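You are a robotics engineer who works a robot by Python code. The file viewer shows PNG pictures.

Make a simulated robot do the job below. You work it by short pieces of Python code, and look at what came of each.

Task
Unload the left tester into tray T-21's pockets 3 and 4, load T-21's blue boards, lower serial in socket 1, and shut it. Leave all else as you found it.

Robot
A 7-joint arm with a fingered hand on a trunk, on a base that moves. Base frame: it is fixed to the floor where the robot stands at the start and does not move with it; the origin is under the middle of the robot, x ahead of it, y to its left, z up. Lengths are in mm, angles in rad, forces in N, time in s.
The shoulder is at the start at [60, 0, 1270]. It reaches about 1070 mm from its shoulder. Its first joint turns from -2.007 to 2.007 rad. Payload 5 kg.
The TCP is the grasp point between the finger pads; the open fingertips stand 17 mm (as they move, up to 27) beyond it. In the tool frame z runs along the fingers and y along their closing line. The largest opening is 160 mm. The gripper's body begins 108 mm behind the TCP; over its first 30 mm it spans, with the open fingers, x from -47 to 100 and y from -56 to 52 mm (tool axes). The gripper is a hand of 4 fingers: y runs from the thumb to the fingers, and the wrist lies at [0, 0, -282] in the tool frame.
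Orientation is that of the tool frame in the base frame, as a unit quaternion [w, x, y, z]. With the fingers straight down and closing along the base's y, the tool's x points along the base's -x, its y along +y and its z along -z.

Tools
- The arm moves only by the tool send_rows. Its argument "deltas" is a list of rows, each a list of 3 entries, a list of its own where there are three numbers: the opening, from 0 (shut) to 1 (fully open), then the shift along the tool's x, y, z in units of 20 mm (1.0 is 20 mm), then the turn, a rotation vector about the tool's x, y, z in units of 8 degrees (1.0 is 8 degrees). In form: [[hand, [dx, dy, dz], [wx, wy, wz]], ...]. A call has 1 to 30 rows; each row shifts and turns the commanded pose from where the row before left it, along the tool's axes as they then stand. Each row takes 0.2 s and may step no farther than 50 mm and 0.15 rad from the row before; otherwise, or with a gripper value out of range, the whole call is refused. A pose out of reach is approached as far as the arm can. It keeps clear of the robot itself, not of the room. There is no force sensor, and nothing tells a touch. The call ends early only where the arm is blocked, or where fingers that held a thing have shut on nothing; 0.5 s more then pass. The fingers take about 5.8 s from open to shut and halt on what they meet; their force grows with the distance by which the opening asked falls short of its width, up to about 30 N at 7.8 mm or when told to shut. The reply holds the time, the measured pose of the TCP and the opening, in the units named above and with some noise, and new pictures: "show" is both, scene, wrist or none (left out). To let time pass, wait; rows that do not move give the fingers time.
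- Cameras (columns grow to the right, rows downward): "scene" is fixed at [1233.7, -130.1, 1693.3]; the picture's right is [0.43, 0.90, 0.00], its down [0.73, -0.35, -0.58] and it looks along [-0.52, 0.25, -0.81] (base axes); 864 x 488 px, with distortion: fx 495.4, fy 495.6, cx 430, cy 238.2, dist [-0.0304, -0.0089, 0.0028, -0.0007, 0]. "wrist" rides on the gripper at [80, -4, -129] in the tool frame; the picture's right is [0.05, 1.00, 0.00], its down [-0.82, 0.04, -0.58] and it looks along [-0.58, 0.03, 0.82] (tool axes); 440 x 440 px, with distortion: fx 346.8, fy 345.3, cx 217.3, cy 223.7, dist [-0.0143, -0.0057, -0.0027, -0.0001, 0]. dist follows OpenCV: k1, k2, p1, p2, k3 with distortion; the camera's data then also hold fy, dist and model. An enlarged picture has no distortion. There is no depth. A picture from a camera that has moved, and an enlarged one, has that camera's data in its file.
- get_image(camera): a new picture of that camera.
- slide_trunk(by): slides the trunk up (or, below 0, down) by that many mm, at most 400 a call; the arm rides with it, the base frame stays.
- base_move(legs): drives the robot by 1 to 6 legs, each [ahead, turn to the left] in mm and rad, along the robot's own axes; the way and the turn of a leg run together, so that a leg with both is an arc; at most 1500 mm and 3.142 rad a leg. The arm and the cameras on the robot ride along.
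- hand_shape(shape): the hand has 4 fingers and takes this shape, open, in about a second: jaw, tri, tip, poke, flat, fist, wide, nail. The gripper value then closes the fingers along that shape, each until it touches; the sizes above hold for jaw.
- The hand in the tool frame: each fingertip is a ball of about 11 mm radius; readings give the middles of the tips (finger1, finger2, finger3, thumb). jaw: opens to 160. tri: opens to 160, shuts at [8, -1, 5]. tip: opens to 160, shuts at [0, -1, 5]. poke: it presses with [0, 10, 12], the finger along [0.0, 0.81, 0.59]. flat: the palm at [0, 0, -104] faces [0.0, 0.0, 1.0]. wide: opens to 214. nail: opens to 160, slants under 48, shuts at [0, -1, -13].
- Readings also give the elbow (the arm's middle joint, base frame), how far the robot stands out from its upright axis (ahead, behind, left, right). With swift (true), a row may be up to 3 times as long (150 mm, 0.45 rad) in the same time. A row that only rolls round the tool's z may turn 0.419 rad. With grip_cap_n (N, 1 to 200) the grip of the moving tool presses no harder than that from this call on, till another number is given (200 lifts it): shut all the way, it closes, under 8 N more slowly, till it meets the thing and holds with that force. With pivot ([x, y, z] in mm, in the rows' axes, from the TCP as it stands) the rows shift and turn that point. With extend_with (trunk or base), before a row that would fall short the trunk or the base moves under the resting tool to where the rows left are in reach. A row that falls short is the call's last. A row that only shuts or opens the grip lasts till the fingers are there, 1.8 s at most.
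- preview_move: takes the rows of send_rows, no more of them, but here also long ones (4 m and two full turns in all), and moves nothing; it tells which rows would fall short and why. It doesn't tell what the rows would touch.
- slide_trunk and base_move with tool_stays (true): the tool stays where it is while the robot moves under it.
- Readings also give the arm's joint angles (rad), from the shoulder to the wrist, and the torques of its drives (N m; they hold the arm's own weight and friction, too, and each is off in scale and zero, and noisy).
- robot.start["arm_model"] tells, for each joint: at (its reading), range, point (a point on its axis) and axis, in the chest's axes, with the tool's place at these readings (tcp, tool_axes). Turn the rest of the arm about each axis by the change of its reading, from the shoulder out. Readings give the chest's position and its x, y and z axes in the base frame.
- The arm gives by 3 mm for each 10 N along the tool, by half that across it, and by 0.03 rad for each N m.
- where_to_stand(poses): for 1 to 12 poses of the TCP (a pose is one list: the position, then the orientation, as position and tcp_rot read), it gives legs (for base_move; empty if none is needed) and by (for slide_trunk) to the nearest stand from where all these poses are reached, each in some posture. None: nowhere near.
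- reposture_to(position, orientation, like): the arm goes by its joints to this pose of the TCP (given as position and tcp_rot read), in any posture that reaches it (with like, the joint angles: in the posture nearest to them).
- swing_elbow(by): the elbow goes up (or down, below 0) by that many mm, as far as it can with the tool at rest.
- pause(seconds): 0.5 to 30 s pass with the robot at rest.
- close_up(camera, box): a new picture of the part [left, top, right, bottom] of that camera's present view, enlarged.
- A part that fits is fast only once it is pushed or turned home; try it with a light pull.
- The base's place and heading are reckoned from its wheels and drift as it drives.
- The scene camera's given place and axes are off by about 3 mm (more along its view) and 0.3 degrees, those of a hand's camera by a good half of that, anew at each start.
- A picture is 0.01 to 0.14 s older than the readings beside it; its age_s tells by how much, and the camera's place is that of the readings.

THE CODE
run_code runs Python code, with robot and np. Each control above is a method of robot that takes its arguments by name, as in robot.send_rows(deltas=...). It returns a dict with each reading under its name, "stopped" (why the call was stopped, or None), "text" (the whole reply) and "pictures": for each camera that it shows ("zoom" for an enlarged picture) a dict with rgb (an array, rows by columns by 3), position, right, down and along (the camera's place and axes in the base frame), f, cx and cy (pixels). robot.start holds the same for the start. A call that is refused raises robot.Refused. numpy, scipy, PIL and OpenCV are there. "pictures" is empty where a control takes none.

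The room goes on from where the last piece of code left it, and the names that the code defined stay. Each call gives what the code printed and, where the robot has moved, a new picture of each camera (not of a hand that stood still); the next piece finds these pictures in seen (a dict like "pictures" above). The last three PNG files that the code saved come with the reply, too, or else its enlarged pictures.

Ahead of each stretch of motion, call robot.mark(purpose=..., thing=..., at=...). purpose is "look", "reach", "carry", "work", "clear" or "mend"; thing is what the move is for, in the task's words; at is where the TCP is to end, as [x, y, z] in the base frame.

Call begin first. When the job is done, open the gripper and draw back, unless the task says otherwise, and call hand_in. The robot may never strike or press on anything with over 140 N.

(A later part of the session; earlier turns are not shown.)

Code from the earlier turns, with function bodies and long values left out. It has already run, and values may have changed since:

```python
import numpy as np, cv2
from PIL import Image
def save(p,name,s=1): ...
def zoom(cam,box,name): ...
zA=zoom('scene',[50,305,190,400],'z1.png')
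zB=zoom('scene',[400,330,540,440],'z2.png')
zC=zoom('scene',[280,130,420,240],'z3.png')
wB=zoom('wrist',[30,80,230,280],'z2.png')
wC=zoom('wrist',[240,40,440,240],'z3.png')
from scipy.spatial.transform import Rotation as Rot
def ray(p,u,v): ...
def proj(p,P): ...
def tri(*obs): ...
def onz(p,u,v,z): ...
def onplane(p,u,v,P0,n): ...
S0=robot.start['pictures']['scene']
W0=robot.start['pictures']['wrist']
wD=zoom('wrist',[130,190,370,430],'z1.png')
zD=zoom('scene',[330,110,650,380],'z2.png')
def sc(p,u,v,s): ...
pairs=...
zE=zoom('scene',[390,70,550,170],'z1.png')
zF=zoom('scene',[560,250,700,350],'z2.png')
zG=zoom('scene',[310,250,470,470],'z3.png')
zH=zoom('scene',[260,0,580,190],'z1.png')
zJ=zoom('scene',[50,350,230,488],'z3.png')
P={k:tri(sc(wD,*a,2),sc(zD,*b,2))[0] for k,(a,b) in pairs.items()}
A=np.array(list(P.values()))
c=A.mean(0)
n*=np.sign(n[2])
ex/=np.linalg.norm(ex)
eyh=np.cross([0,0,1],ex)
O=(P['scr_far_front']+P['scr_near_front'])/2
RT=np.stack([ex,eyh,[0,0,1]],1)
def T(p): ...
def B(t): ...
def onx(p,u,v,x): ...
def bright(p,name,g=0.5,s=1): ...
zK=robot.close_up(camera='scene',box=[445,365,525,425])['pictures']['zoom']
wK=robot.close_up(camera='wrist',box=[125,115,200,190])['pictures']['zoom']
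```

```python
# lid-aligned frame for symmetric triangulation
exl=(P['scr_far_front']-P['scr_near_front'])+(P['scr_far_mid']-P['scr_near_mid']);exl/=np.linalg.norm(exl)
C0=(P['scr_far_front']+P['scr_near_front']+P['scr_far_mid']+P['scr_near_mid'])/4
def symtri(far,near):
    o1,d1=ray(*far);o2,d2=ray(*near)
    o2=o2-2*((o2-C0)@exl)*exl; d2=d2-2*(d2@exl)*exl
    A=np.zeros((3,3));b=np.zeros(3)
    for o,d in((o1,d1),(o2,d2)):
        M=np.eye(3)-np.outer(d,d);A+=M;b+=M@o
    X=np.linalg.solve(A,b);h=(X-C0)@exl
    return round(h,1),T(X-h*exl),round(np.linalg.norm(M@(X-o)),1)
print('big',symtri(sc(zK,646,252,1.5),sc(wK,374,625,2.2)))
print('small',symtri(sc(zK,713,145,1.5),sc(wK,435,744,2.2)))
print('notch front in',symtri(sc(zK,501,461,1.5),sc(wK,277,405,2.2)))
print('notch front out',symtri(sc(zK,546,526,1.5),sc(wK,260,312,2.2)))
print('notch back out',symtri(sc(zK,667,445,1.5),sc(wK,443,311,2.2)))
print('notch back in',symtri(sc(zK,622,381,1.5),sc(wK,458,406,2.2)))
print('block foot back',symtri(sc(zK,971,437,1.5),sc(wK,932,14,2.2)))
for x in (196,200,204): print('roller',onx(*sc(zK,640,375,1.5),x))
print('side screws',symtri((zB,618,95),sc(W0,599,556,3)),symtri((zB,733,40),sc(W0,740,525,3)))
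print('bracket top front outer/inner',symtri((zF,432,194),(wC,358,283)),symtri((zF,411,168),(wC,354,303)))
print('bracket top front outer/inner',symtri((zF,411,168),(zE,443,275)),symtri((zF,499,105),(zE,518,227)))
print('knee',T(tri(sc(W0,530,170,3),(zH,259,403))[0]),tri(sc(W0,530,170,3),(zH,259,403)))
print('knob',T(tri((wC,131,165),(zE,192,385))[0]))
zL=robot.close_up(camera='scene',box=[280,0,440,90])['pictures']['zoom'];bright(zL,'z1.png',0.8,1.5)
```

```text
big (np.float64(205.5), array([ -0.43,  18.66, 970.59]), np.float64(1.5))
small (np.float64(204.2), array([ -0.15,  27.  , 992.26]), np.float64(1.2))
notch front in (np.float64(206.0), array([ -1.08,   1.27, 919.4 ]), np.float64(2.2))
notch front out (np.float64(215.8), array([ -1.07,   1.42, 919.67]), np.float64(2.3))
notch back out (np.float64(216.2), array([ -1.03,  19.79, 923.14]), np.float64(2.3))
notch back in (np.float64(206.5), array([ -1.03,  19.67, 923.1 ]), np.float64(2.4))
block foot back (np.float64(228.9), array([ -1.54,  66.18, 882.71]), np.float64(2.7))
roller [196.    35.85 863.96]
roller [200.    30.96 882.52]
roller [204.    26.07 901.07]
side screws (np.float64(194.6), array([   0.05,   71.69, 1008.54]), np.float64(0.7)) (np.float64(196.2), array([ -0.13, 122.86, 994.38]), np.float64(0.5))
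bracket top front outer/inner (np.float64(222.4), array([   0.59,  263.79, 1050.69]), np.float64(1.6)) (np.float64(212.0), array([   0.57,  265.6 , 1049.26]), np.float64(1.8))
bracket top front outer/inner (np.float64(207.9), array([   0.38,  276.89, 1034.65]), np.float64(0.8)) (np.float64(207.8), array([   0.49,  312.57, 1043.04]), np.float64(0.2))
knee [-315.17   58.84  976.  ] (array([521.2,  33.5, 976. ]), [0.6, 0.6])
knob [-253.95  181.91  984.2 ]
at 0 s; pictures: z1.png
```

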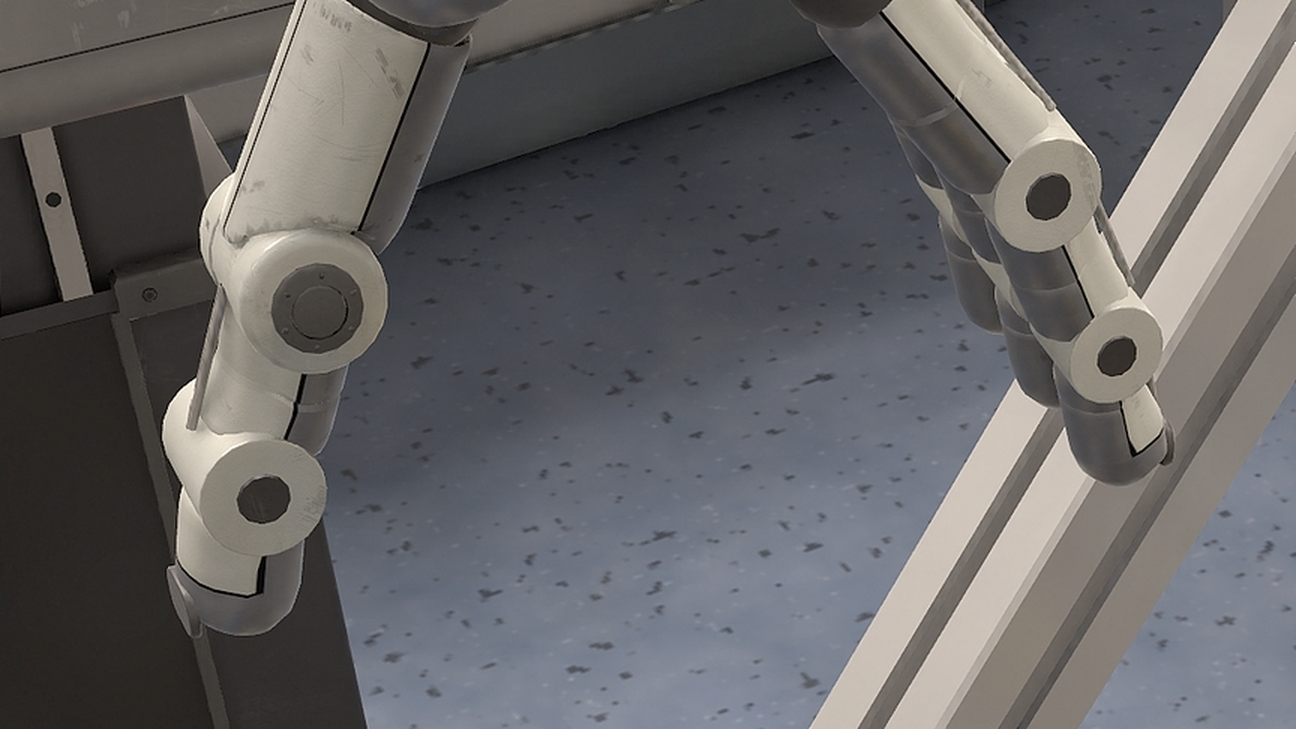

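```python
def onh(p,u,v,h):
    X=onplane(p,u,v,C0+h*exl,exl); return T(X-h*exl)[1:]
print('front wall near',onh(*sc(wK,277,405,2.2),-206),onh(*sc(wK,440,312,2.2),-206))
print('front wall far',onh(*sc(zK,501,461,1.5),206),onh(*sc(zK,585,465,1.5),206),onh(*sc(zK,610,447,1.5),206))
print('rear wall far',onh(*sc(zK,622,381,1.5),206.5),onh(*sc(zK,603,432,1.5),206.5))
print('arm near front edge',onh(*sc(wK,350,595,2.2),-200),onh(*sc(wK,460,412,2.2),-200),'rear edge',onh(*sc(wK,497,607,2.2),-200),onh(*sc(wK,617,410,2.2),-200))
for h in (230,232,234,236,238): print(h,'hinge cap',onh(zF,462,252,h))
print('bracket', [onh(zF,u,v,222) for u,v in ((432,194),(521,128),(570,117),(525,229),(199,449))])
print('boss at bracket', onh(zF,412,245,222),onh(zF,466,202,222))
print('near hinge shaft',onh(wC,360,240,-225))
# bar: silhouettes
def tangent_plane(p,a,b):
    o,d1=ray(p,*a);_,d2=ray(p,*b);n=np.cross(d1,d2);n/=np.linalg.norm(n);return o,n
def line2d(p,uv):
    o,d=ray(p,*uv)
    def pr(X): return T(X-((X-C0)@exl)*exl)[1:]
    a=pr(o);b=pr(o+500*d);t=(b-a)/np.linalg.norm(b-a);return a,np.array([-t[1],t[0]])
L=[line2d(zC,(297,400)),line2d(zC,(343,310)),line2d(W0,(290/3,1160/3)),line2d(W0,(357/3,1110/3))]
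c0=np.array([-64,1083]);A=[];b=[]
for a,nn in L:
    s=np.sign((c0-a)@nn);print((c0-a)@nn);A.append([*(s*nn),-1]);b.append(s*nn@a)
print(np.linalg.lstsq(np.array(A),np.array(b),rcond=None)[:2])
tcp=np.array(robot.start['position'])
for nm,(u,v),x in (('th_pip',(317,308),14),('th_dip',(264,499),13),('th_tip',(240,590),0),('f_pip',(1049,197),42),('f_dip',(1117,356),41),('f_tip',(1115,445),31)):
    print(nm,(onplane(*sc(zL,u,v,1.5),tcp+[x,0,0],[1,0,0])-tcp)*[-1,1,-1])
# strut: on plane Tx=-315
for u,v in ((259,403),(400,170),(500,10)): print('strut',onx(zH,u,v,-315))
for u,v in ((662,250),(697,5),(760,5)): print('post',onx(zH,u,v,-315),B(onx(zH,u,v,-315)))
```

```text
front wall near [  3.3  924.74] [ 16.37 903.43]
front wall far [  2.66 909.1 ] [ 19.54 877.34] [ 23.58 878.34]
rear wall far [ 21.26 912.6 ] [ 20.56 891.77]
arm near front edge [ 14.1  955.58] [ 18.96 914.76] rear edge [ 28.29 959.86] [ 34.87 916.5 ]
230 hinge cap [298.27 992.91]
232 hinge cap [ 291.19 1003.27]
234 hinge cap [ 284.12 1013.64]
236 hinge cap [ 277.05 1024.  ]
238 hinge cap [ 269.98 1034.37]
bracket [array([ 264.84, 1051.82]), array([ 297.74, 1062.6 ]), array([ 332.14, 1038.98]), array([371.99, 923.88]), array([217.46, 913.02])]
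boss at bracket [ 277.61 1005.5 ] [ 296.87 1016.1 ]
near hinge shaft [ 278.73 1013.31]
17.721331477094274
-13.083619199593375
20.719365968866963
-12.02636798419488
(array([ -66.97, 1086.38,   15.81]), array([1.01]))
th_pip [-14.   -66.93 -60.85]
th_dip [-13.   -84.51 -24.14]
th_tip [ -0.   -91.05   3.16]
f_pip [-42.    72.17 -62.64]
f_dip [-41.    86.36 -24.03]
f_tip [-31.    89.95   3.5 ]
strut [-315.     58.17  976.4 ]
strut [-315.    196.31 1140.9 ]
strut [-315.    279.98 1236.66]
post [-315.    466.35  956.32] [476.21 438.52 956.32]
post [-315.    460.83 1188.14] [ 476.82  433.03 1188.14]
post [-315.    527.81 1168.87] [ 469.4   499.6  1168.87]
at 0 s; pictures: none, as the robot has not moved
```

```python
print('hose end',tri(sc(W0,32,58,3),(zG,127,18)), 'tie1',tri(sc(W0,130,352,3),(zG,180,124)),'tie2',tri(sc(W0,285,785,3),(zG,261,292)))
for z in (750,800,850,900):
    h=[onz(zA,u,v,z) for u,v in ((135,281),(384,165),(419,303),(163,427))]
    h2=[onz(zA,u,v,z) for u,v in ((426,146),(657,37),(701,167),(462,283))]
    print(z,np.mean(h,0),np.mean(h2,0),[round(np.linalg.norm(h[i]-h[(i+1)%4]),1) for i in range(4)],[round(np.linalg.norm(h2[i]-h2[(i+1)%4]),1) for i in range(4)], np.degrees(np.arctan2(*(h2[1]-h[0])[[0,1]])))
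for z in (200,250,300,350):
    print(z,[ (onz(S0,u,v,z)[:2].round(),round(np.linalg.norm(onz(S0,u,v,z)[:2]))) for u,v in ((239,222),(262,173),(298,274),(385,170),(262,262))])
for z in (760,800,840): print('conv near edge',z,onz(S0,230,265,z),onz(S0,30,352,z))
print(robot.preview_move.__doc__)
```

```text
hose end (array([ 517.4, -226.7,  767.3]), [3.7, 3.7]) tie1 (array([ 658.6, -210.7,  769. ]), [2.7, 2.7]) tie2 (array([ 892. , -161.1,  857.6]), [27.1, 27.1])
750 [ 606.82 -591.8   750.  ] [ 594.85 -481.8   750.  ] [np.float64(94.6), np.float64(69.1), np.float64(94.3), np.float64(69.2)] [np.float64(93.9), np.float64(69.8), np.float64(94.3), np.float64(69.2)] -6.3772745875461885
800 [ 640.05 -567.33  800.  ] [ 628.71 -463.16  800.  ] [np.float64(89.6), np.float64(65.5), np.float64(89.3), np.float64(65.5)] [np.float64(89.0), np.float64(66.1), np.float64(89.3), np.float64(65.6)] -6.377274587546211
850 [ 673.28 -542.86  850.  ] [ 662.58 -444.51  850.  ] [np.float64(84.6), np.float64(61.8), np.float64(84.3), np.float64(61.8)] [np.float64(84.0), np.float64(62.4), np.float64(84.3), np.float64(61.9)] -6.3772745875462284
900 [ 706.51 -518.38  900.  ] [ 696.44 -425.87  900.  ] [np.float64(79.5), np.float64(58.1), np.float64(79.3), np.float64(58.2)] [np.float64(79.0), np.float64(58.7), np.float64(79.3), np.float64(58.2)] -6.377274587546213
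200 [(array([-111., -296.]), 316), (array([-323., -153.]), 358), (array([ 211., -159.]), 264), (array([-120.,  309.]), 331), (array([ 106., -262.]), 282)]
250 [(array([ -66., -290.]), 298), (array([-271., -153.]), 311), (array([ 245., -158.]), 291), (array([-74., 294.]), 304), (array([ 144., -257.]), 295)]
300 [(array([ -21., -285.]), 286), (array([-219., -152.]), 266), (array([ 279., -157.]), 320), (array([-29., 280.]), 281), (array([ 182., -253.]), 311)]
350 [(array([  24., -279.]), 280), (array([-167., -151.]), 225), (array([ 314., -156.]), 350), (array([ 16., 265.]), 265), (array([ 219., -248.]), 331)]
conv near edge 760 [ 505.74 -279.41  760.  ] [ 537.1  -699.36  760.  ]
conv near edge 800 [ 536.94 -273.01  800.  ] [ 566.95 -674.96  800.  ]
conv near edge 840 [ 568.14 -266.61  840.  ] [ 596.81 -650.56  840.  ]
None
at 0 s; pictures: none, as the robot has not moved
```

```python
from scipy.optimize import least_squares
AM=robot.start['arm_model'];q0=np.array(AM['at']);RNG=np.array(AM['range'])
def fk(q,pts=False):
    R=np.eye(3);t=np.zeros(3);out=[]
    for i in range(7):
        a=np.array(AM['axis'][i]);a=a/np.linalg.norm(a);p=np.array(AM['point'][i])
        out.append(R@p+t)
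        Ri=Rot.from_rotvec(a*(q[i]-q0[i])).as_matrix()
        t=R@(p-Ri@p)+t;R=R@Ri
    pos=R@np.array(AM['tcp'])+t;Rt=R@np.array(AM['tool_axes']).T
    return (pos,Rt,out) if pts else (pos,Rt)
def q2R(q): return Rot.from_quat([q[1],q[2],q[3],q[0]]).as_matrix()
def R2q(R):
    q=Rot.from_matrix(R).as_quat();return [float(q[3]),float(q[0]),float(q[1]),float(q[2])]
Rx=lambda d:Rot.from_euler('x',d,degrees=True).as_matrix()
Ry=lambda d:Rot.from_euler('y',d,degrees=True).as_matrix()
Rz=lambda d:Rot.from_euler('z',d,degrees=True).as_matrix()
DOWN=np.diag([-1.,1,-1])
def ik(p,R,qi,chest,Rc):
    pl=Rc.T@(p-chest);Rl=Rc.T@R
    def f(q):
        a,b=fk(q);return np.r_[a-pl,300*Rot.from_matrix(b@Rl.T).as_rotvec(),2*(q-qi)]
    s=least_squares(f,np.clip(qi,RNG[:,0]+1e-3,RNG[:,1]-1e-3),bounds=(RNG[:,0],RNG[:,1]))
    return s.x,np.linalg.norm(s.fun[:6])
HG=np.array([284.,1013]);PV=np.array([18.7,970.6]);BAR=np.array([-67.,1086])
def r2(v,d):
    a=np.radians(-d);return np.array([[np.cos(a),-np.sin(a)],[np.sin(a),np.cos(a)]])@v
def barpos(lid,un): return HG+r2(PV+r2(BAR-PV,un)-HG,lid)
def barpose(lid,un,th,tx=-90,depth=15):
    R=RT@Rx(th)@DOWN;b=barpos(lid,un);return B([tx,*b])+R[:,2]*depth,R
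poses=[barpose(0,0,65),barpose(40,12,25),barpose(80,12,-15),
 (B([60,130,900]),RT@Rx(7.3)@DOWN),(B([-60,130,900]),RT@Rx(7.3)@DOWN),
 (np.array([746,-555,800.]),RT@Rz(90)@DOWN),(np.array([746,-555,800.]),RT@Rz(-90)@DOWN),(np.array([630,-463,800.]),RT@Rz(-90)@DOWN)]
print(robot.where_to_stand(poses=[[*map(float,p),*R2q(R)] for p,R in poses])['text'])
for leg,cz in (((160,-.55),1230),((140,-.5),1200)):
    s,a=leg;ch=np.array([s*np.sin(a)/a,s*(1-np.cos(a))/a,cz]);Rc=Rz(np.degrees(a));q=q0.copy();print(leg,ch)
    for p,R in poses:
        q,e=ik(p,R,q,ch,Rc);o=fk(q,True)[2];print(q,round(e,1),'elbow',ch+Rc@o[3],'wrist',ch+Rc@o[5])
```

```text
legs: None
by: None
(160, -0.55) [ 152.05  -42.9  1230.  ]
[ 0.29  1.01  0.7   1.49 -0.01  1.58 -2.64] 0.0 elbow [ 452.34 -311.81 1410.88] wrist [ 785.72 -306.89 1198.82]
[-0.11  0.4   0.72  1.48 -0.28  1.55 -1.95] 0.0 elbow [ 375.52 -126.47 1574.72] wrist [ 753.84  -20.93 1531.45]
[-1.28  0.83  0.02  0.46 -1.34  2.64 -2.12] 0.4 elbow [ 435.99  134.08 1461.51] wrist [ 708.61  380.87 1606.09]
[-0.58  1.16  0.46  1.06 -0.67  1.15 -1.57] 0.1 elbow [ 570.69  -44.13 1353.25] wrist [ 890.24  110.31 1179.54]
[-0.5   0.9   0.48  1.62 -0.59  0.81 -1.34] 0.0 elbow [ 529.02  -72.26 1442.18] wrist [ 770.9    96.98 1179.52]
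[ 0.53  1.21  0.6   1.51 -1.57  0.67 -3.  ] 110.9 elbow [ 398.27 -394.1  1334.29] wrist [ 673.58 -443.11 1055.13]
[ 0.4   1.4   0.55  0.87 -0.98  1.19 -0.9 ] 0.0 elbow [ 443.52 -378.02 1264.25] wrist [ 746.04 -555.01 1081.8 ]
[ 0.57  1.09  0.51  1.62 -0.99  0.76 -0.49] 0.0 elbow [ 378.56 -388.57 1377.31] wrist [ 630.08 -463.02 1081.8 ]
(140, -0.5) [ 134.24  -34.28 1200.  ]
[ 0.31  0.99  0.69  1.4  -0.03  1.68 -2.64] 0.0 elbow [ 438.84 -292.34 1387.52] wrist [ 785.71 -306.88 1198.82]
[-0.09  0.43  0.69  1.35 -0.34  1.68 -1.99] 0.0 elbow [ 370.07 -114.72 1539.16] wrist [ 753.84  -20.93 1531.45]
[-1.25  0.88 -0.27  0.31 -1.33  2.86 -2.42] 11.4 elbow [ 428.67  150.03 1417.55] wrist [ 697.73  372.91 1602.11]
[-0.67  1.11  0.15  0.98 -0.35  1.22 -1.77] 0.1 elbow [ 544.26    3.69 1337.81] wrist [ 890.26  110.31 1179.54]
[-0.64  0.82  0.18  1.58 -0.24  0.86 -1.64] 0.0 elbow [ 491.76  -13.88 1436.28] wrist [ 770.91   96.98 1179.52]
[ 0.58  1.18  0.62  1.5  -1.57  0.69 -3.  ] 122.0 elbow [ 380.15 -379.72 1316.61] wrist [ 666.26 -433.38 1049.43]
[ 0.44  1.41  0.61  0.76 -1.05  1.31 -0.96] 0.0 elbow [ 433.79 -362.11 1228.2 ] wrist [ 746.03 -555.   1081.8 ]
[ 0.66  1.09  0.61  1.57 -1.07  0.88 -0.52] 0.0 elbow [ 350.07 -383.12 1348.89] wrist [ 630.08 -463.02 1081.8 ]
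at 0 s; pictures: scene, wrist
```

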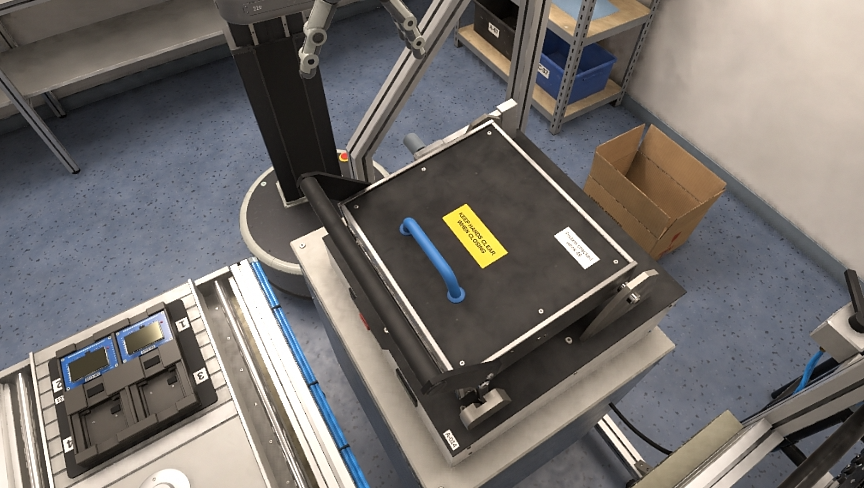

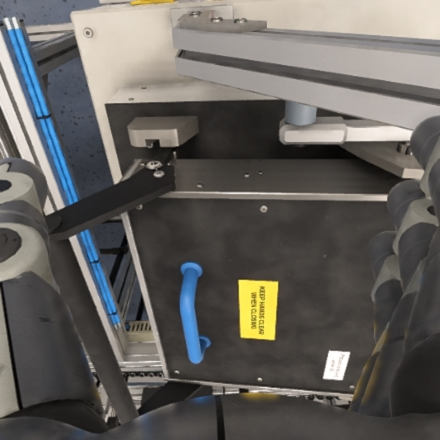

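```python
robot.mark(purpose='reach',thing='left tester lid bar',at=[651,-262,1208])
r=robot.base_move(legs=[[160,-0.55]]);print(r['text'])
```

```text
time_s: 2.2
position: [648.9, -268.3, 1207.6]
tcp_rot: [0.0, 0.277, 0.961, 0.0]
width: 160.0
shape: jaw
fingertips: [[30.3, 89.9, 6.1], [0.4, 89.6, 6.5], [-30.1, 90.1, 5.9], [-0.1, -91.7, 3.5]]
joint angles: [-0.009, 0.215, 0.166, 1.848, -0.394, 1.274, -1.737]
joint torques: [0.44, -17.48, 1.5, -10.21, -0.01, 0.21, -0.09]
elbow: [306.9, -134.8, 1637.7]
trunk travel left (down, up): [-879.0, 111.0]
robot x, y, heading: [154.8, -42.7, -0.567]
stands out: [594.0, 302.0, 345.0, 345.0]
chest position: [153.9, -42.3, 1270.4]
chest axes: [[0.8451, -0.5347, -0.0004], [0.5347, 0.8451, 0.0001], [0.0003, -0.0003, 1.0]]
at 2 s; pictures: scene, wrist
```

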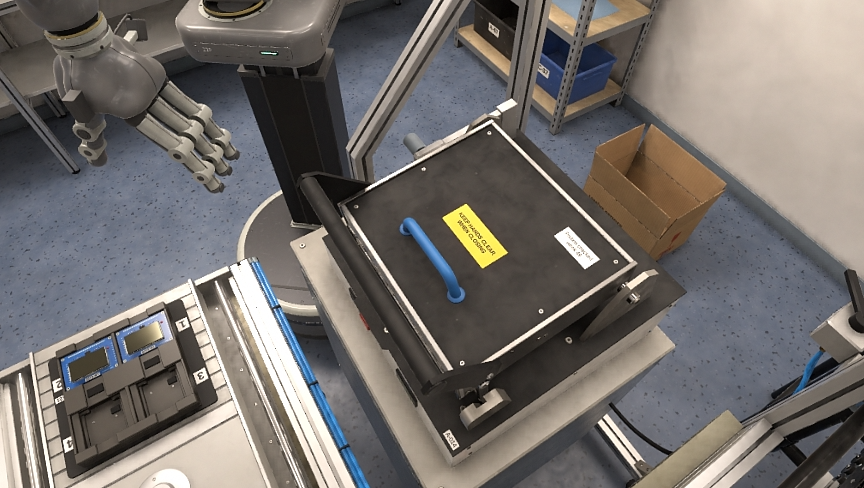

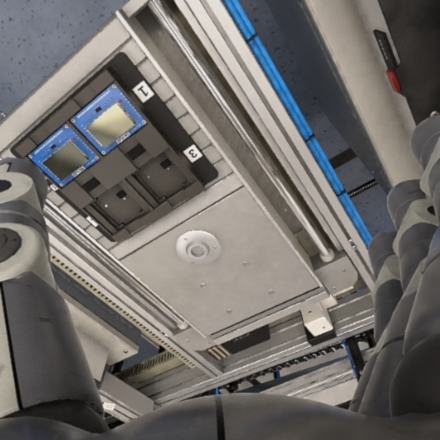

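```python
r1=r;S1=seen['scene'];W1=seen['wrist']
print({a:b for a,b in W1.items() if a!='rgb'})
w1a=robot.close_up(camera='wrist',box=[25,70,155,200])['pictures']['zoom'];bright(w1a,'z1.png',0.7,2.5)
w1b=robot.close_up(camera='wrist',box=[75,120,215,260])['pictures']['zoom'];bright(w1b,'z2.png',0.55,2.5)
s1h=robot.close_up(camera='scene',box=[40,30,280,200])['pictures']['zoom'];bright(s1h,'z3.png',0.8,1.5)
print(w1a['position'],w1b['position'],w1a['along'],w1b['along'])
```

```text
{'position': array([ 580.2, -230. , 1336.5]), 'right': array([0.49, 0.87, 0.  ]), 'down': array([ 0.71, -0.4 ,  0.58]), 'along': array([ 0.5 , -0.28, -0.82]), 'f': 346.8, 'cx': 217.3, 'cy': 223.7, 'fy': 345.3, 'dist': array([-0.01, -0.01, -0.  , -0.  ,  0.  ]), 'model': 'radial', 'age_s': 0.099}
[ 580.2 -230.  1336.5] [ 580.2 -230.  1336.5] [ 0.5  -0.28 -0.82] [ 0.5  -0.28 -0.82]
at 2 s; pictures: z1.png, z2.png, z3.png
```

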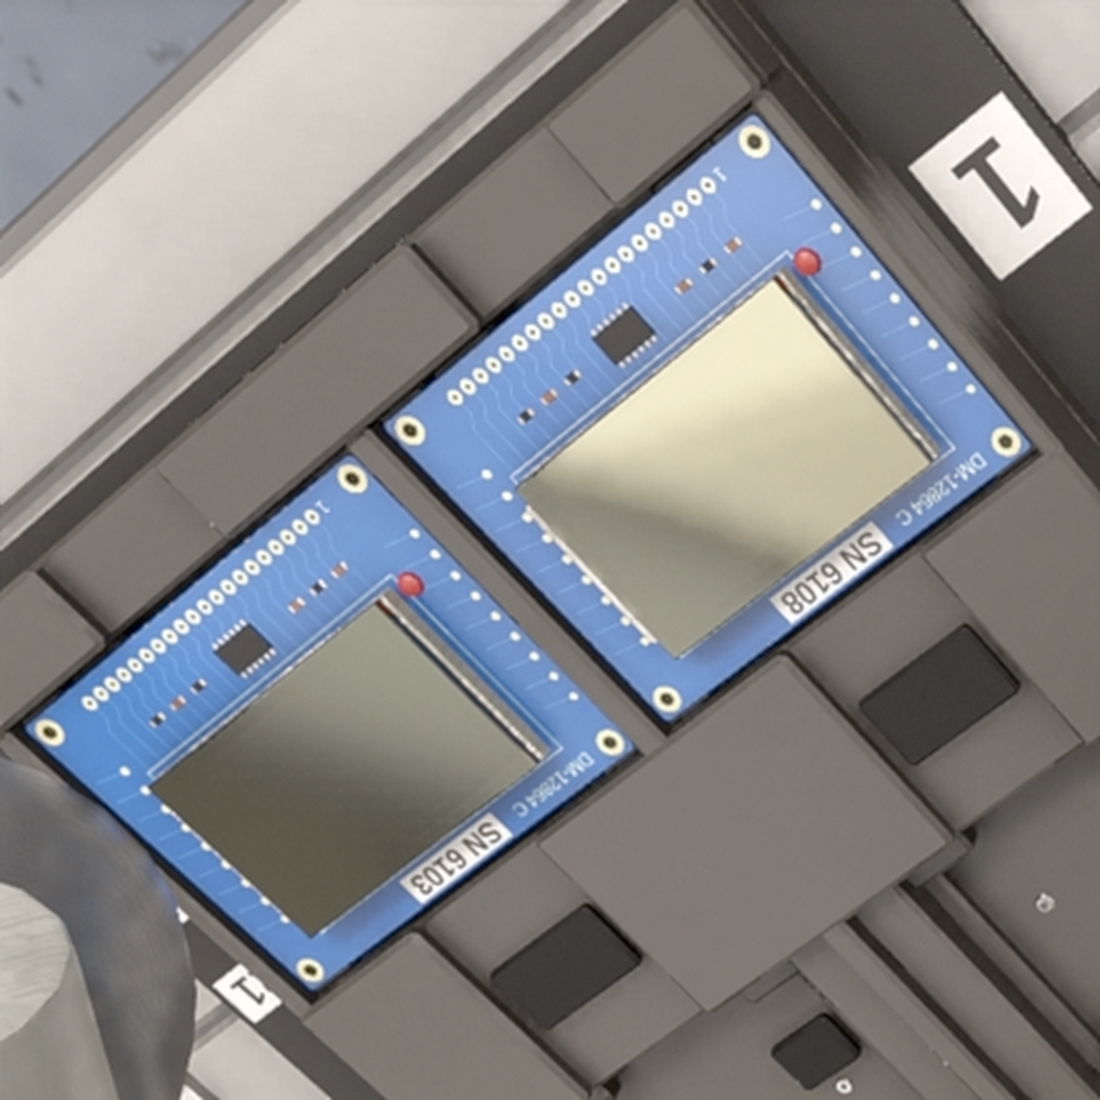

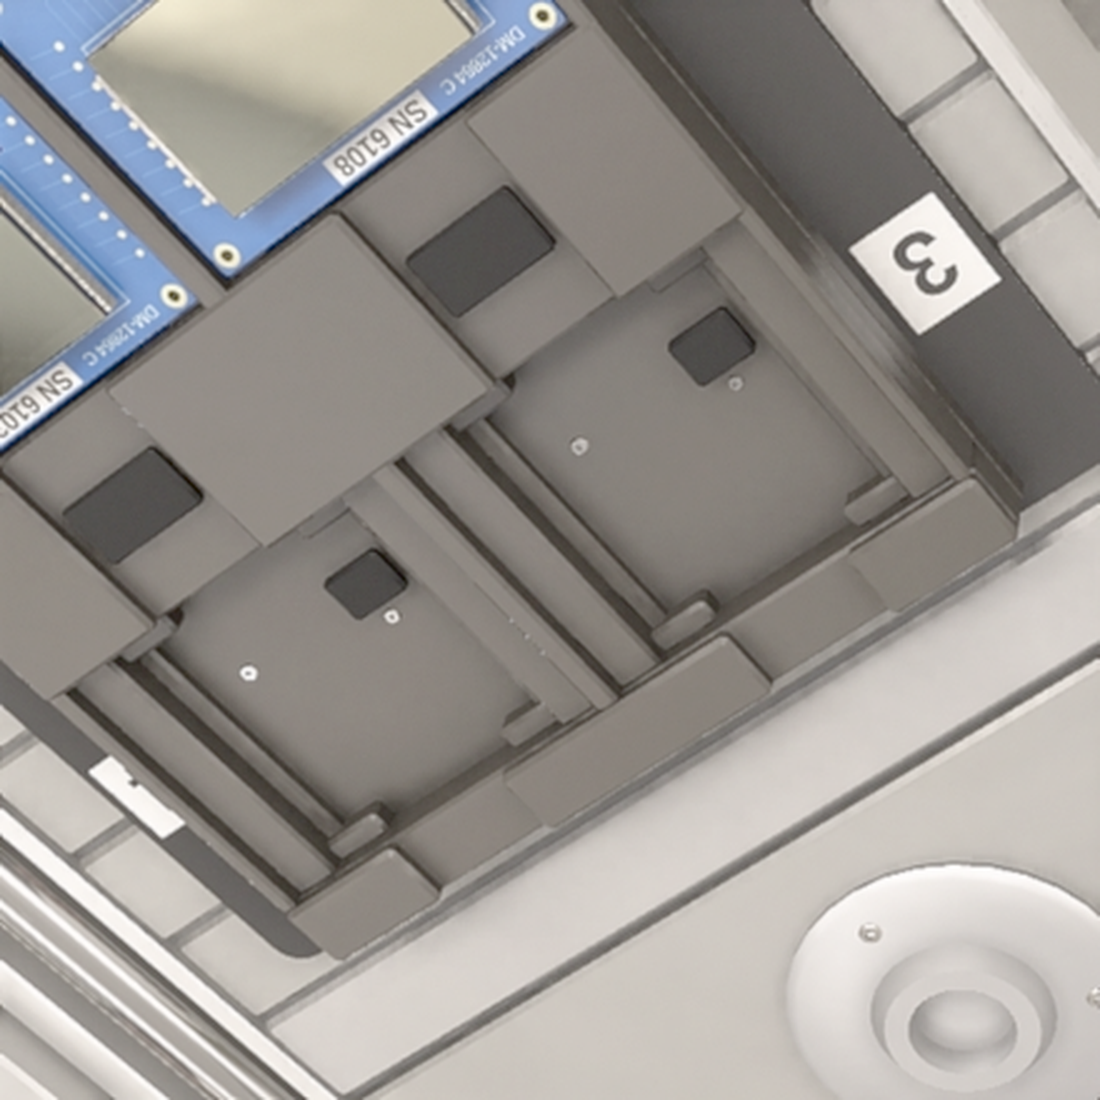

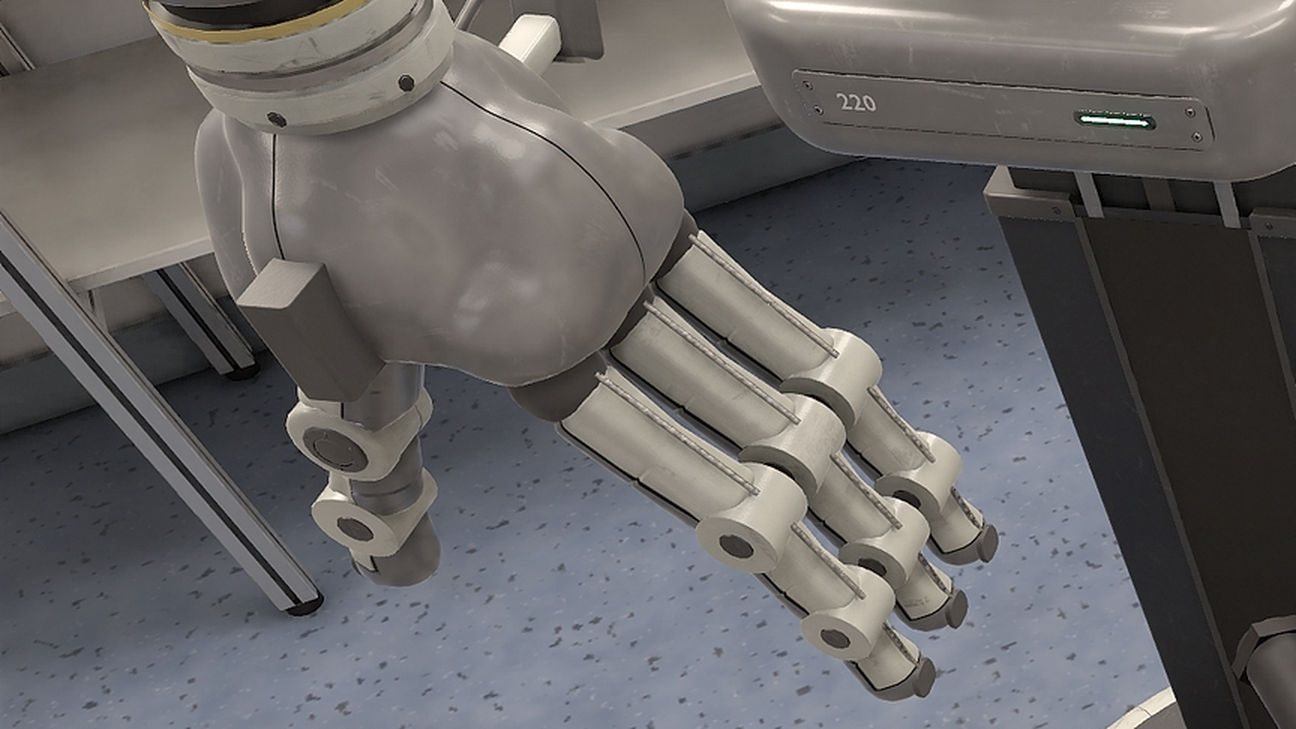

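```python
tp={'b1_a':((754,141),(657,37)),'b1_b':((1005,441),(701,167)),'b1_c':((667,698),(462,283)),'b1_d':((409,430),(426,146)),
'b2_a':((352,478),(384,165)),'b2_b':((610,742),(419,303)),'b2_c':((310,970),(163,427)),'b2_d':((49,732),(135,281)),
'lcd1_a':((775,277),(632,79)),'lcd1_b':((932,457),(661,160)),'lcd1_c':((676,657),(481,246)),'lcd1_d':((518,487),(457,162)),
'lcd2_a':((377,601),(353,211)),'lcd2_b':((539,762),(375,299)),'lcd2_c':((312,936),(183,391)),'lcd2_d':((150,786),(164,298)),
'mid_a':((785,651),(535,257)),'mid_b':((950,840),(561,364)),'mid_c':((706,1009),(367,459)),'mid_d':((539,844),(343,351)),
'blk1_a':((966,624),(636,252)),'blk1_c':((912,764),(568,316)),'blk1_d':((860,705),(559,287)),
'near_a':((405,243),(477,64)),'near_b':((472,322),(487,93))}
for k,(a,b) in tp.items():
    X,e=tri(sc(w1a,*a,2.5),(zA,*b));print(k,X,T(X),e)
tp2={'scr3a':((579,445),(479,147)),'scr3b':((735,383),(555,123)),'scr4a':((248,673),(274,252)),'scr4b':((392,616),(355,226)),'discscr':((870,932),(485,444)),
'far_a':((724,637),(492,218)),'far_b':((767,683),(499,245)),'far_d':((503,774),(356,290)),'far_c':((548,826),(361,320)),'lab3':((933,193),(668,59)),'lab3b':((1000,280),(679,96))}
for k,(a,b) in tp2.items():
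    X,e=tri(sc(w1b,*a,2.5),(zJ,*b));print(k,X,T(X),e)

from scipy.spatial.transform import Slerp
CUR={'p':np.array(r['position'],float),'R':q2R(r['tcp_rot']),'g':1.0}
def rows_from(path,start=None):
    p,R=(CUR['p'],CUR['R']) if start is None else start;rows=[]
    for p2,R2,g in path:
        d=R.T@(p2-p)/20;w=np.degrees(Rot.from_matrix(R.T@R2).as_rotvec())/8
        rows.append([float(g),[float(x) for x in d],[float(x) for x in w]]);p,R=p2,R2
    return rows
def bez(ctrl,t):
    c=[np.array(x,float) for x in ctrl]
    while len(c)>1: c=[(1-t)*a+t*b for a,b in zip(c[:-1],c[1:])]
    return c[0]
def curve(ctrl,R0,R1,g,n,rt=(0,1),ease=True):
    sl=Slerp([0,1],Rot.from_matrix([R0,R1]));out=[]
    for i in range(1,n+1):
        t=i/n
        if ease: t=0.5*t+0.5*(3*t*t-2*t**3)
        s=float(np.clip((t-rt[0])/(rt[1]-rt[0]),0,1))
        out.append((bez(ctrl,t),sl(s).as_matrix(),g(t) if callable(g) else g))
    return out
def chk(rows): return max(np.linalg.norm(r[1])*20 for r in rows),max(np.radians(np.linalg.norm(r[2])*8) for r in rows)
TH0=72
pg,Rg=barpose(0,0,TH0,tx=-80,depth=-60)
path=curve([CUR['p'],pg-Rg[:,2]*80,pg],CUR['R'],Rg,0.5,14)
full=path+[(*barpose(0,0,TH0,tx=-80,depth=20),0.5)]+[(*barpose(a,10,TH0-a*0.9,tx=-80,depth=20),0.5) for a in range(8,89,8)]
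print(chk(rows_from(path)))
print(robot.preview_move(deltas=rows_from(full))['text'])
```

```text
b1_a [ 615.3 -412.7  834.6] [-271.1  -395.04  834.6 ] [1.3, 1.3]
b1_b [ 676.7 -406.9  832.1] [-209.43 -396.08  832.1 ] [1.8, 1.8]
b1_c [ 685.5 -492.   830.7] [-210.12 -481.63  830.7 ] [0.9, 0.9]
b1_d [ 623.9 -497.8  832.5] [-271.98 -480.57  832.5 ] [0.7, 0.7]
b2_a [ 625.4 -512.6  832.7] [-272.13 -495.44  832.7 ] [0.6, 0.6]
b2_b [ 687.  -506.8  831.1] [-210.27 -496.51  831.1 ] [0.9, 0.9]
b2_c [ 695.8 -592.4  829.6] [-211.01 -582.55  829.6 ] [0.2, 0.2]
b2_d [ 634.  -598.5  830.8] [-273.1  -581.77  830.8 ] [0.2, 0.2]
lcd1_a [ 633.8 -421.7  840.2] [-253.71 -406.03  840.2 ] [1.1, 1.1]
lcd1_b [ 671.6 -417.6  838.5] [-215.69 -406.15  838.5 ] [1.6, 1.6]
lcd1_c [ 678.5 -481.2  838.5] [-215.88 -470.12  838.5 ] [1.0, 1.0]
lcd1_d [ 640.3 -485.   838.9] [-254.26 -469.67  838.9 ] [0.5, 0.5]
lcd2_a [ 644.  -521.8  838.2] [-254.67 -506.65  838.2 ] [0.4, 0.4]
lcd2_b [ 682.4 -518.1  837. ] [-216.09 -507.23  837.  ] [0.6, 0.6]
lcd2_c [ 689.  -582.1  836.2] [-216.63 -571.56  836.2 ] [0.2, 0.2]
lcd2_d [ 650.3 -585.4  837.7] [-255.45 -570.56  837.7 ] [0.3, 0.3]
mid_a [ 688.3 -465.7  833.6] [-204.42 -455.8   833.6 ] [0.9, 0.9]
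mid_b [ 734.  -462.5  832.9] [-158.65 -457.69  832.9 ] [1.1, 1.1]
mid_c [ 740.2 -527.7  832.4] [-159.71 -523.17  832.4 ] [0.8, 0.8]
mid_d [ 696.1 -531.5  833.7] [-203.96 -522.06  833.7 ] [0.6, 0.6]
blk1_a [ 700.8 -433.6  831.6] [-188.44 -425.29  831.6 ] [1.7, 1.7]
blk1_c [ 717.4 -457.9  834.6] [-174.64 -451.28  834.6 ] [1.6, 1.6]
blk1_d [ 703.6 -459.9  833. ] [-188.57 -451.73  833.  ] [1.4, 1.4]
near_a [ 599.3 -474.7  836.5] [-293.87 -454.89  836.5 ] [0.1, 0.1]
near_b [ 614.7 -472.5  838.1] [-278.32 -454.41  838.1 ] [0.7, 0.7]
scr3a [ 759.3 -461.4  816.6] [-133.38 -459.4   816.6 ] [1.6, 1.6]
scr3b [ 763.5 -423.6  816.8] [-125.02 -422.3   816.8 ] [1.9, 1.9]
scr4a [ 770.1 -562.2  815.5] [-133.82 -560.77  815.5 ] [0.9, 0.9]
scr4b [ 774.  -524.   815.6] [-125.71 -523.24  815.6 ] [1.1, 1.1]
discscr [ 906.2 -481.1  808.6] [  10.43 -495.26  808.6 ] [2.1, 2.1]
far_a [ 807.8 -454.7  831.5] [ -84.44 -458.11  831.5 ] [1.7, 1.7]
far_b [ 822.8 -453.6  830.6] [ -69.41 -458.68  830.6 ] [1.6, 1.6]
far_d [ 814.4 -520.3  829.5] [ -85.15 -524.04  829.5 ] [1.2, 1.2]
far_c [ 830.7 -519.2  830.4] [ -68.83 -524.75  830.4 ] [1.4, 1.4]
lab3 [ 749.9 -365.6  810.3] [-132.11 -363.15  810.3 ] [3.1, 3.1]
lab3b [ 773.3 -363.9  809.8] [-108.66 -364.05  809.8 ] [2.7, 2.7]
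(np.float64(22.12030952264209), np.float64(0.12479505264983487))
every row is in reach
fingertips at the last pose, as now bent (base frame): [[684.0, 440.0, 1310.0], [714.0, 443.0, 1310.0], [744.0, 447.0, 1310.0], [734.0, 264.0, 1334.0]]
at 2 s; pictures: scene, wrist
```

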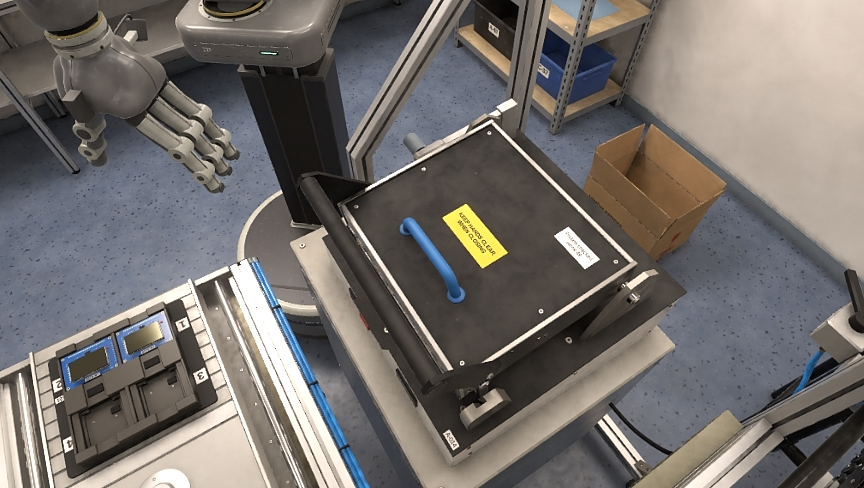

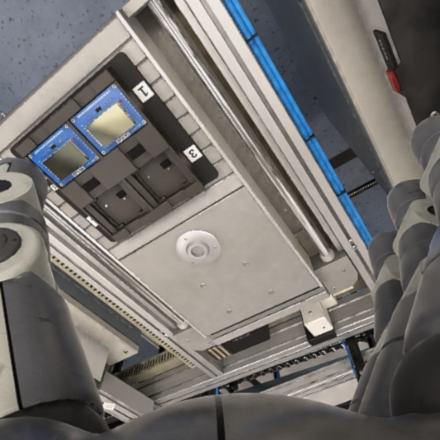

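```python
LOG=[]
def run(path,**kw):
    global r
    rows=rows_from(path);m=chk(rows);assert m[0]<=50 and m[1]<=0.15,m
    r=robot.send_rows(deltas=rows,**kw)
    CUR.update(p=np.array(path[-1][0],float),R=path[-1][1],g=path[-1][2])
    e=np.array(r['position'])-CUR['p'];er=np.degrees(Rot.from_matrix(q2R(r['tcp_rot'])@CUR['R'].T).as_rotvec())
    print('stopped',r['stopped'],'t',r['time_s'],'T',T(r['position']),'err(T)',RT.T@e,'rot',RT.T@er,'w',r['width'])
    print(' tips',r['fingertips'],'\n q',r['joint angles'],'\n tau',r['joint torques'],'elbow',r['elbow'],'chest',r['chest position'])
    LOG.append(r);return r
robot.mark(purpose='reach',thing='left tester lid bar',at=[float(x) for x in barpose(0,0,TH0,tx=-80,depth=20)[0]])
run(path);print(r['text'])
```

```text
stopped None t 5.3 T [ -80.82 -124.26 1104.  ] err(T) [-0.82 -0.2  -0.54] rot [-0.16  0.15 -0.31] w 79.0
 tips [[29.6, 50.2, 5.7], [0.1, 50.3, 5.8], [-29.5, 49.6, 6.0], [-0.1, -51.6, 3.6]] 
 q [0.255, 1.157, 0.597, 1.234, -0.099, 1.892, -2.829] 
 tau [0.55, -29.68, 10.1, -7.35, 2.15, 1.59, -0.06] elbow [467.6, -329.5, 1396.7] chest [154.0, -42.1, 1270.4]
time_s: 5.3
position: [774.4, -122.5, 1104.0]
tcp_rot: [-0.032, -0.042, 0.809, 0.586]
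width: 79.0
shape: jaw
fingertips: [[29.6, 50.2, 5.7], [0.1, 50.3, 5.8], [-29.5, 49.6, 6.0], [-0.1, -51.6, 3.6]]
joint angles: [0.255, 1.157, 0.597, 1.234, -0.099, 1.892, -2.829]
joint torques: [0.55, -29.68, 10.1, -7.35, 2.15, 1.59, -0.06]
elbow: [467.6, -329.5, 1396.7]
joints allow a turn about the tool's z of: [6.283, -0.698]
trunk travel left (down, up): [-879.0, 111.0]
robot x, y, heading: [154.7, -42.6, -0.567]
stands out: [802.0, 302.0, 345.0, 345.0]
chest position: [154.0, -42.1, 1270.4]
chest axes: [[0.845, -0.5347, -0.0005], [0.5347, 0.845, -0.0001], [0.0004, -0.0001, 1.0]]
at 5 s; pictures: scene, wrist
```

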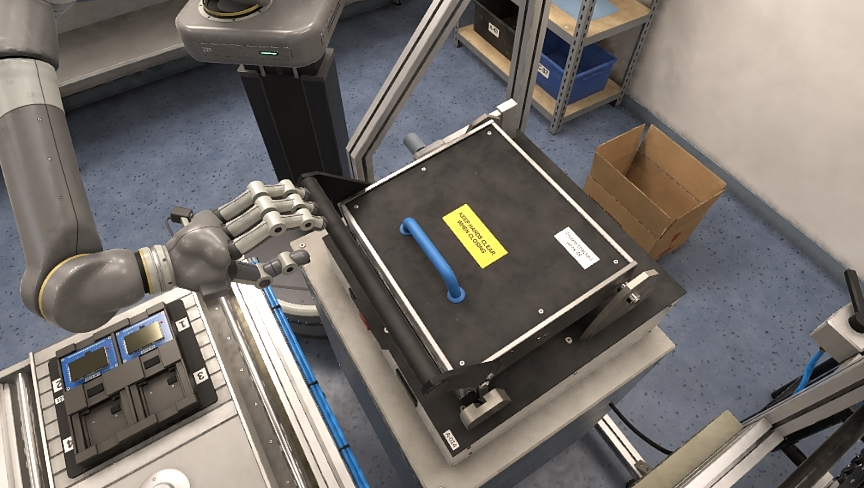

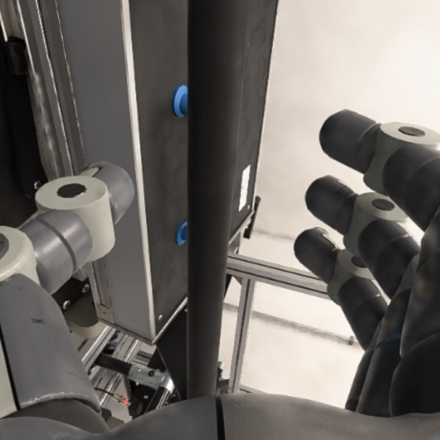

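```python
S2=seen['scene'];W2=seen['wrist'];r2_=r
def overlay(p,pts,name,s=2,g=0.7,lines=None):
    a=(255*(p['rgb']/255.)**g).astype(np.uint8);a=cv2.resize(a,None,fx=s,fy=s,interpolation=cv2.INTER_CUBIC)
    f=lambda uv:tuple(int(round(((c+.5)*s-.5)*16)) for c in uv)
    if len(pts):
        for uv in proj(p,pts): cv2.circle(a,f(uv),40,(255,0,0),1,cv2.LINE_AA,4)
    for ln in lines or []:
        uv=proj(p,ln)
        for i in range(len(uv)-1): cv2.line(a,f(uv[i]),f(uv[i+1]),(0,255,0),1,cv2.LINE_AA,4)
    Image.fromarray(a).save(name)
w2=robot.close_up(camera='wrist',box=[0,0,440,440])['pictures']['zoom']
lines=[[B([x,*BAR])+s*15.8*Rg[:,1] for x in (-150,190)] for s in (-1,1)]
overlay(w2,list(P.values()),'z1.png',2.5,0.6,lines)
s2h=robot.close_up(camera='scene',box=[160,170,340,300])['pictures']['zoom'];
tips=[np.array(r['position'])+q2R(r['tcp_rot'])@np.array(t) for t in r['fingertips']]
overlay(s2h,tips,'z2.png',1.5,0.8)
```

```text
at 5 s; pictures: z1.png, z2.png
```

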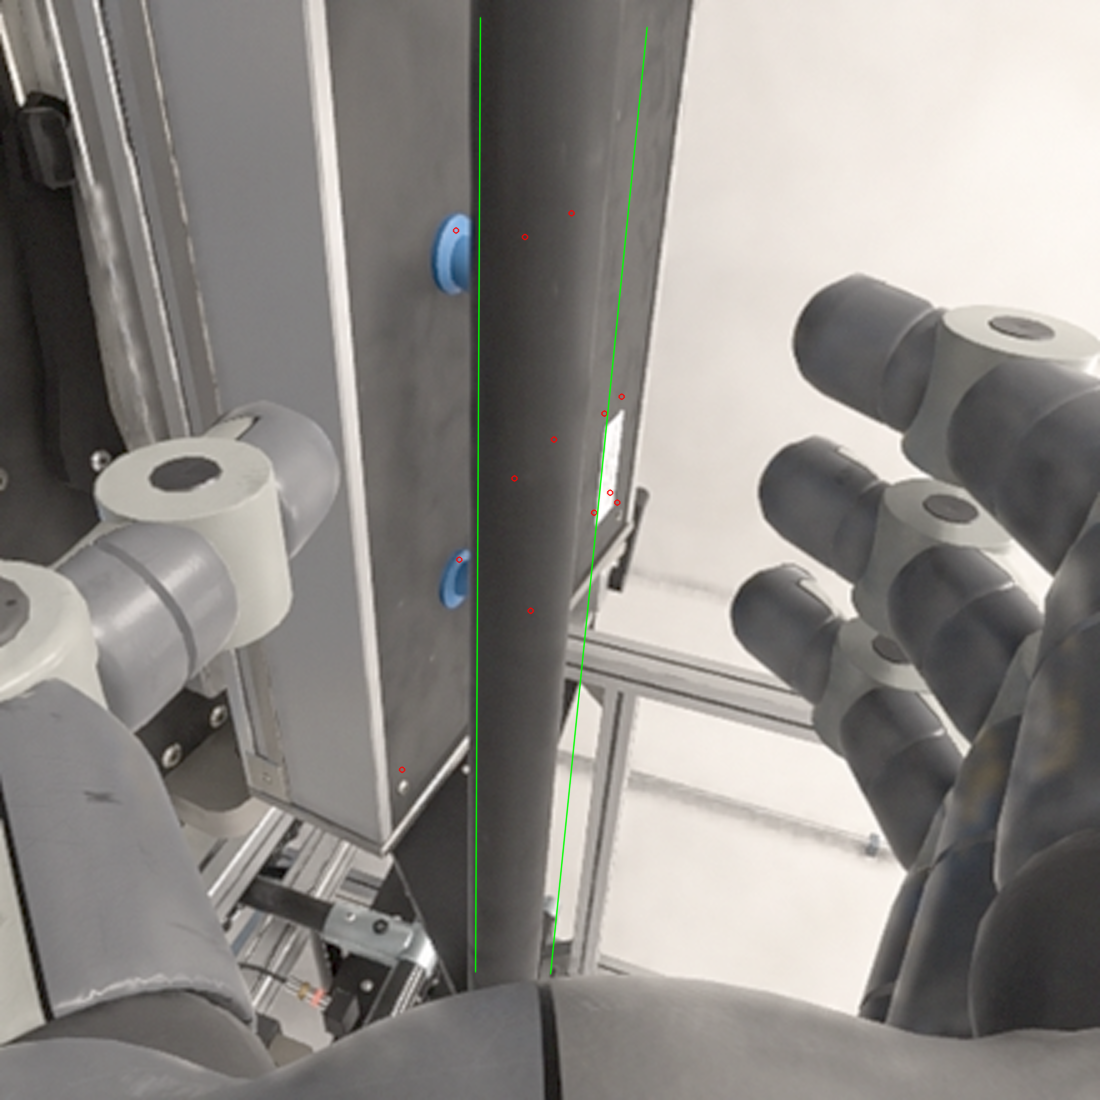

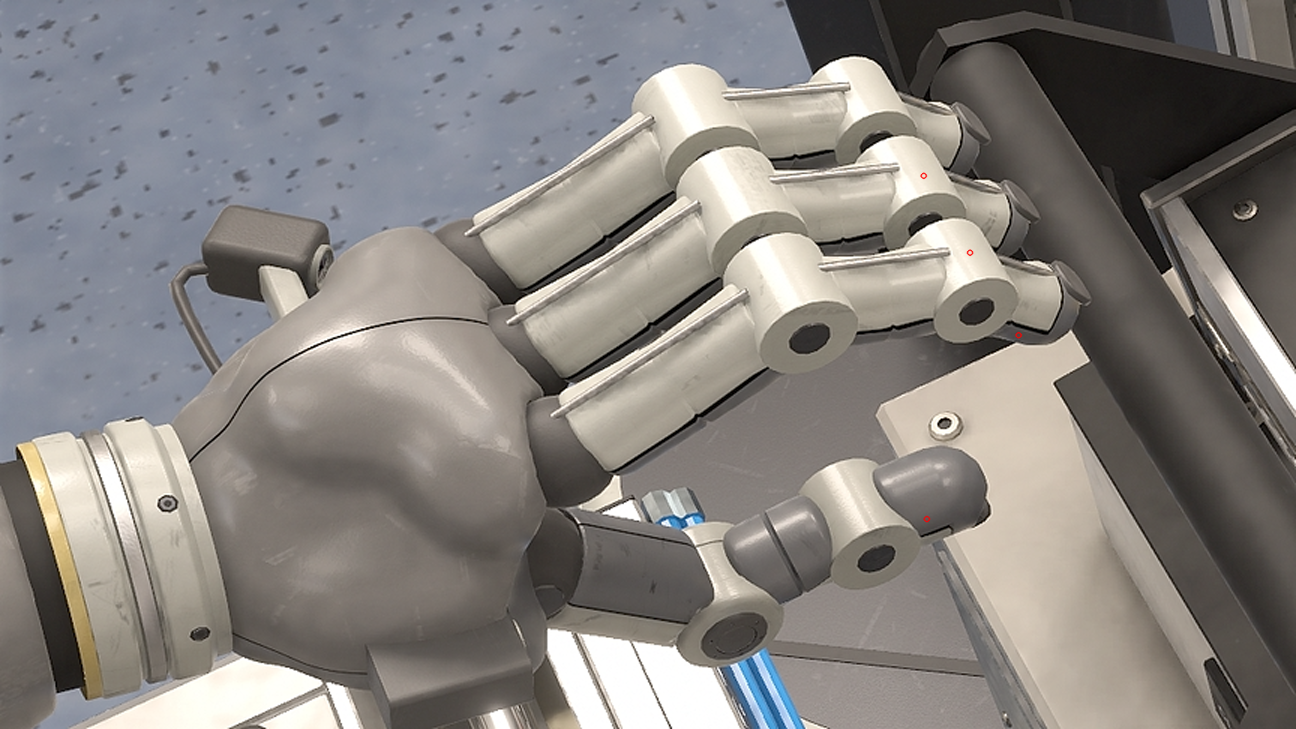

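```python
w2a=robot.close_up(camera='wrist',box=[160,70,280,260])['pictures']['zoom'];overlay(w2a,[],'z1.png',2.5,0.6)
w2b=robot.close_up(camera='wrist',box=[50,230,230,410])['pictures']['zoom'];overlay(w2b,[],'z2.png',2.5,0.6)
w2c=robot.close_up(camera='wrist',box=[160,0,290,130])['pictures']['zoom'];overlay(w2c,[],'z3.png',2.5,0.5)
```

```text
at 5 s; pictures: z1.png, z2.png, z3.png
```

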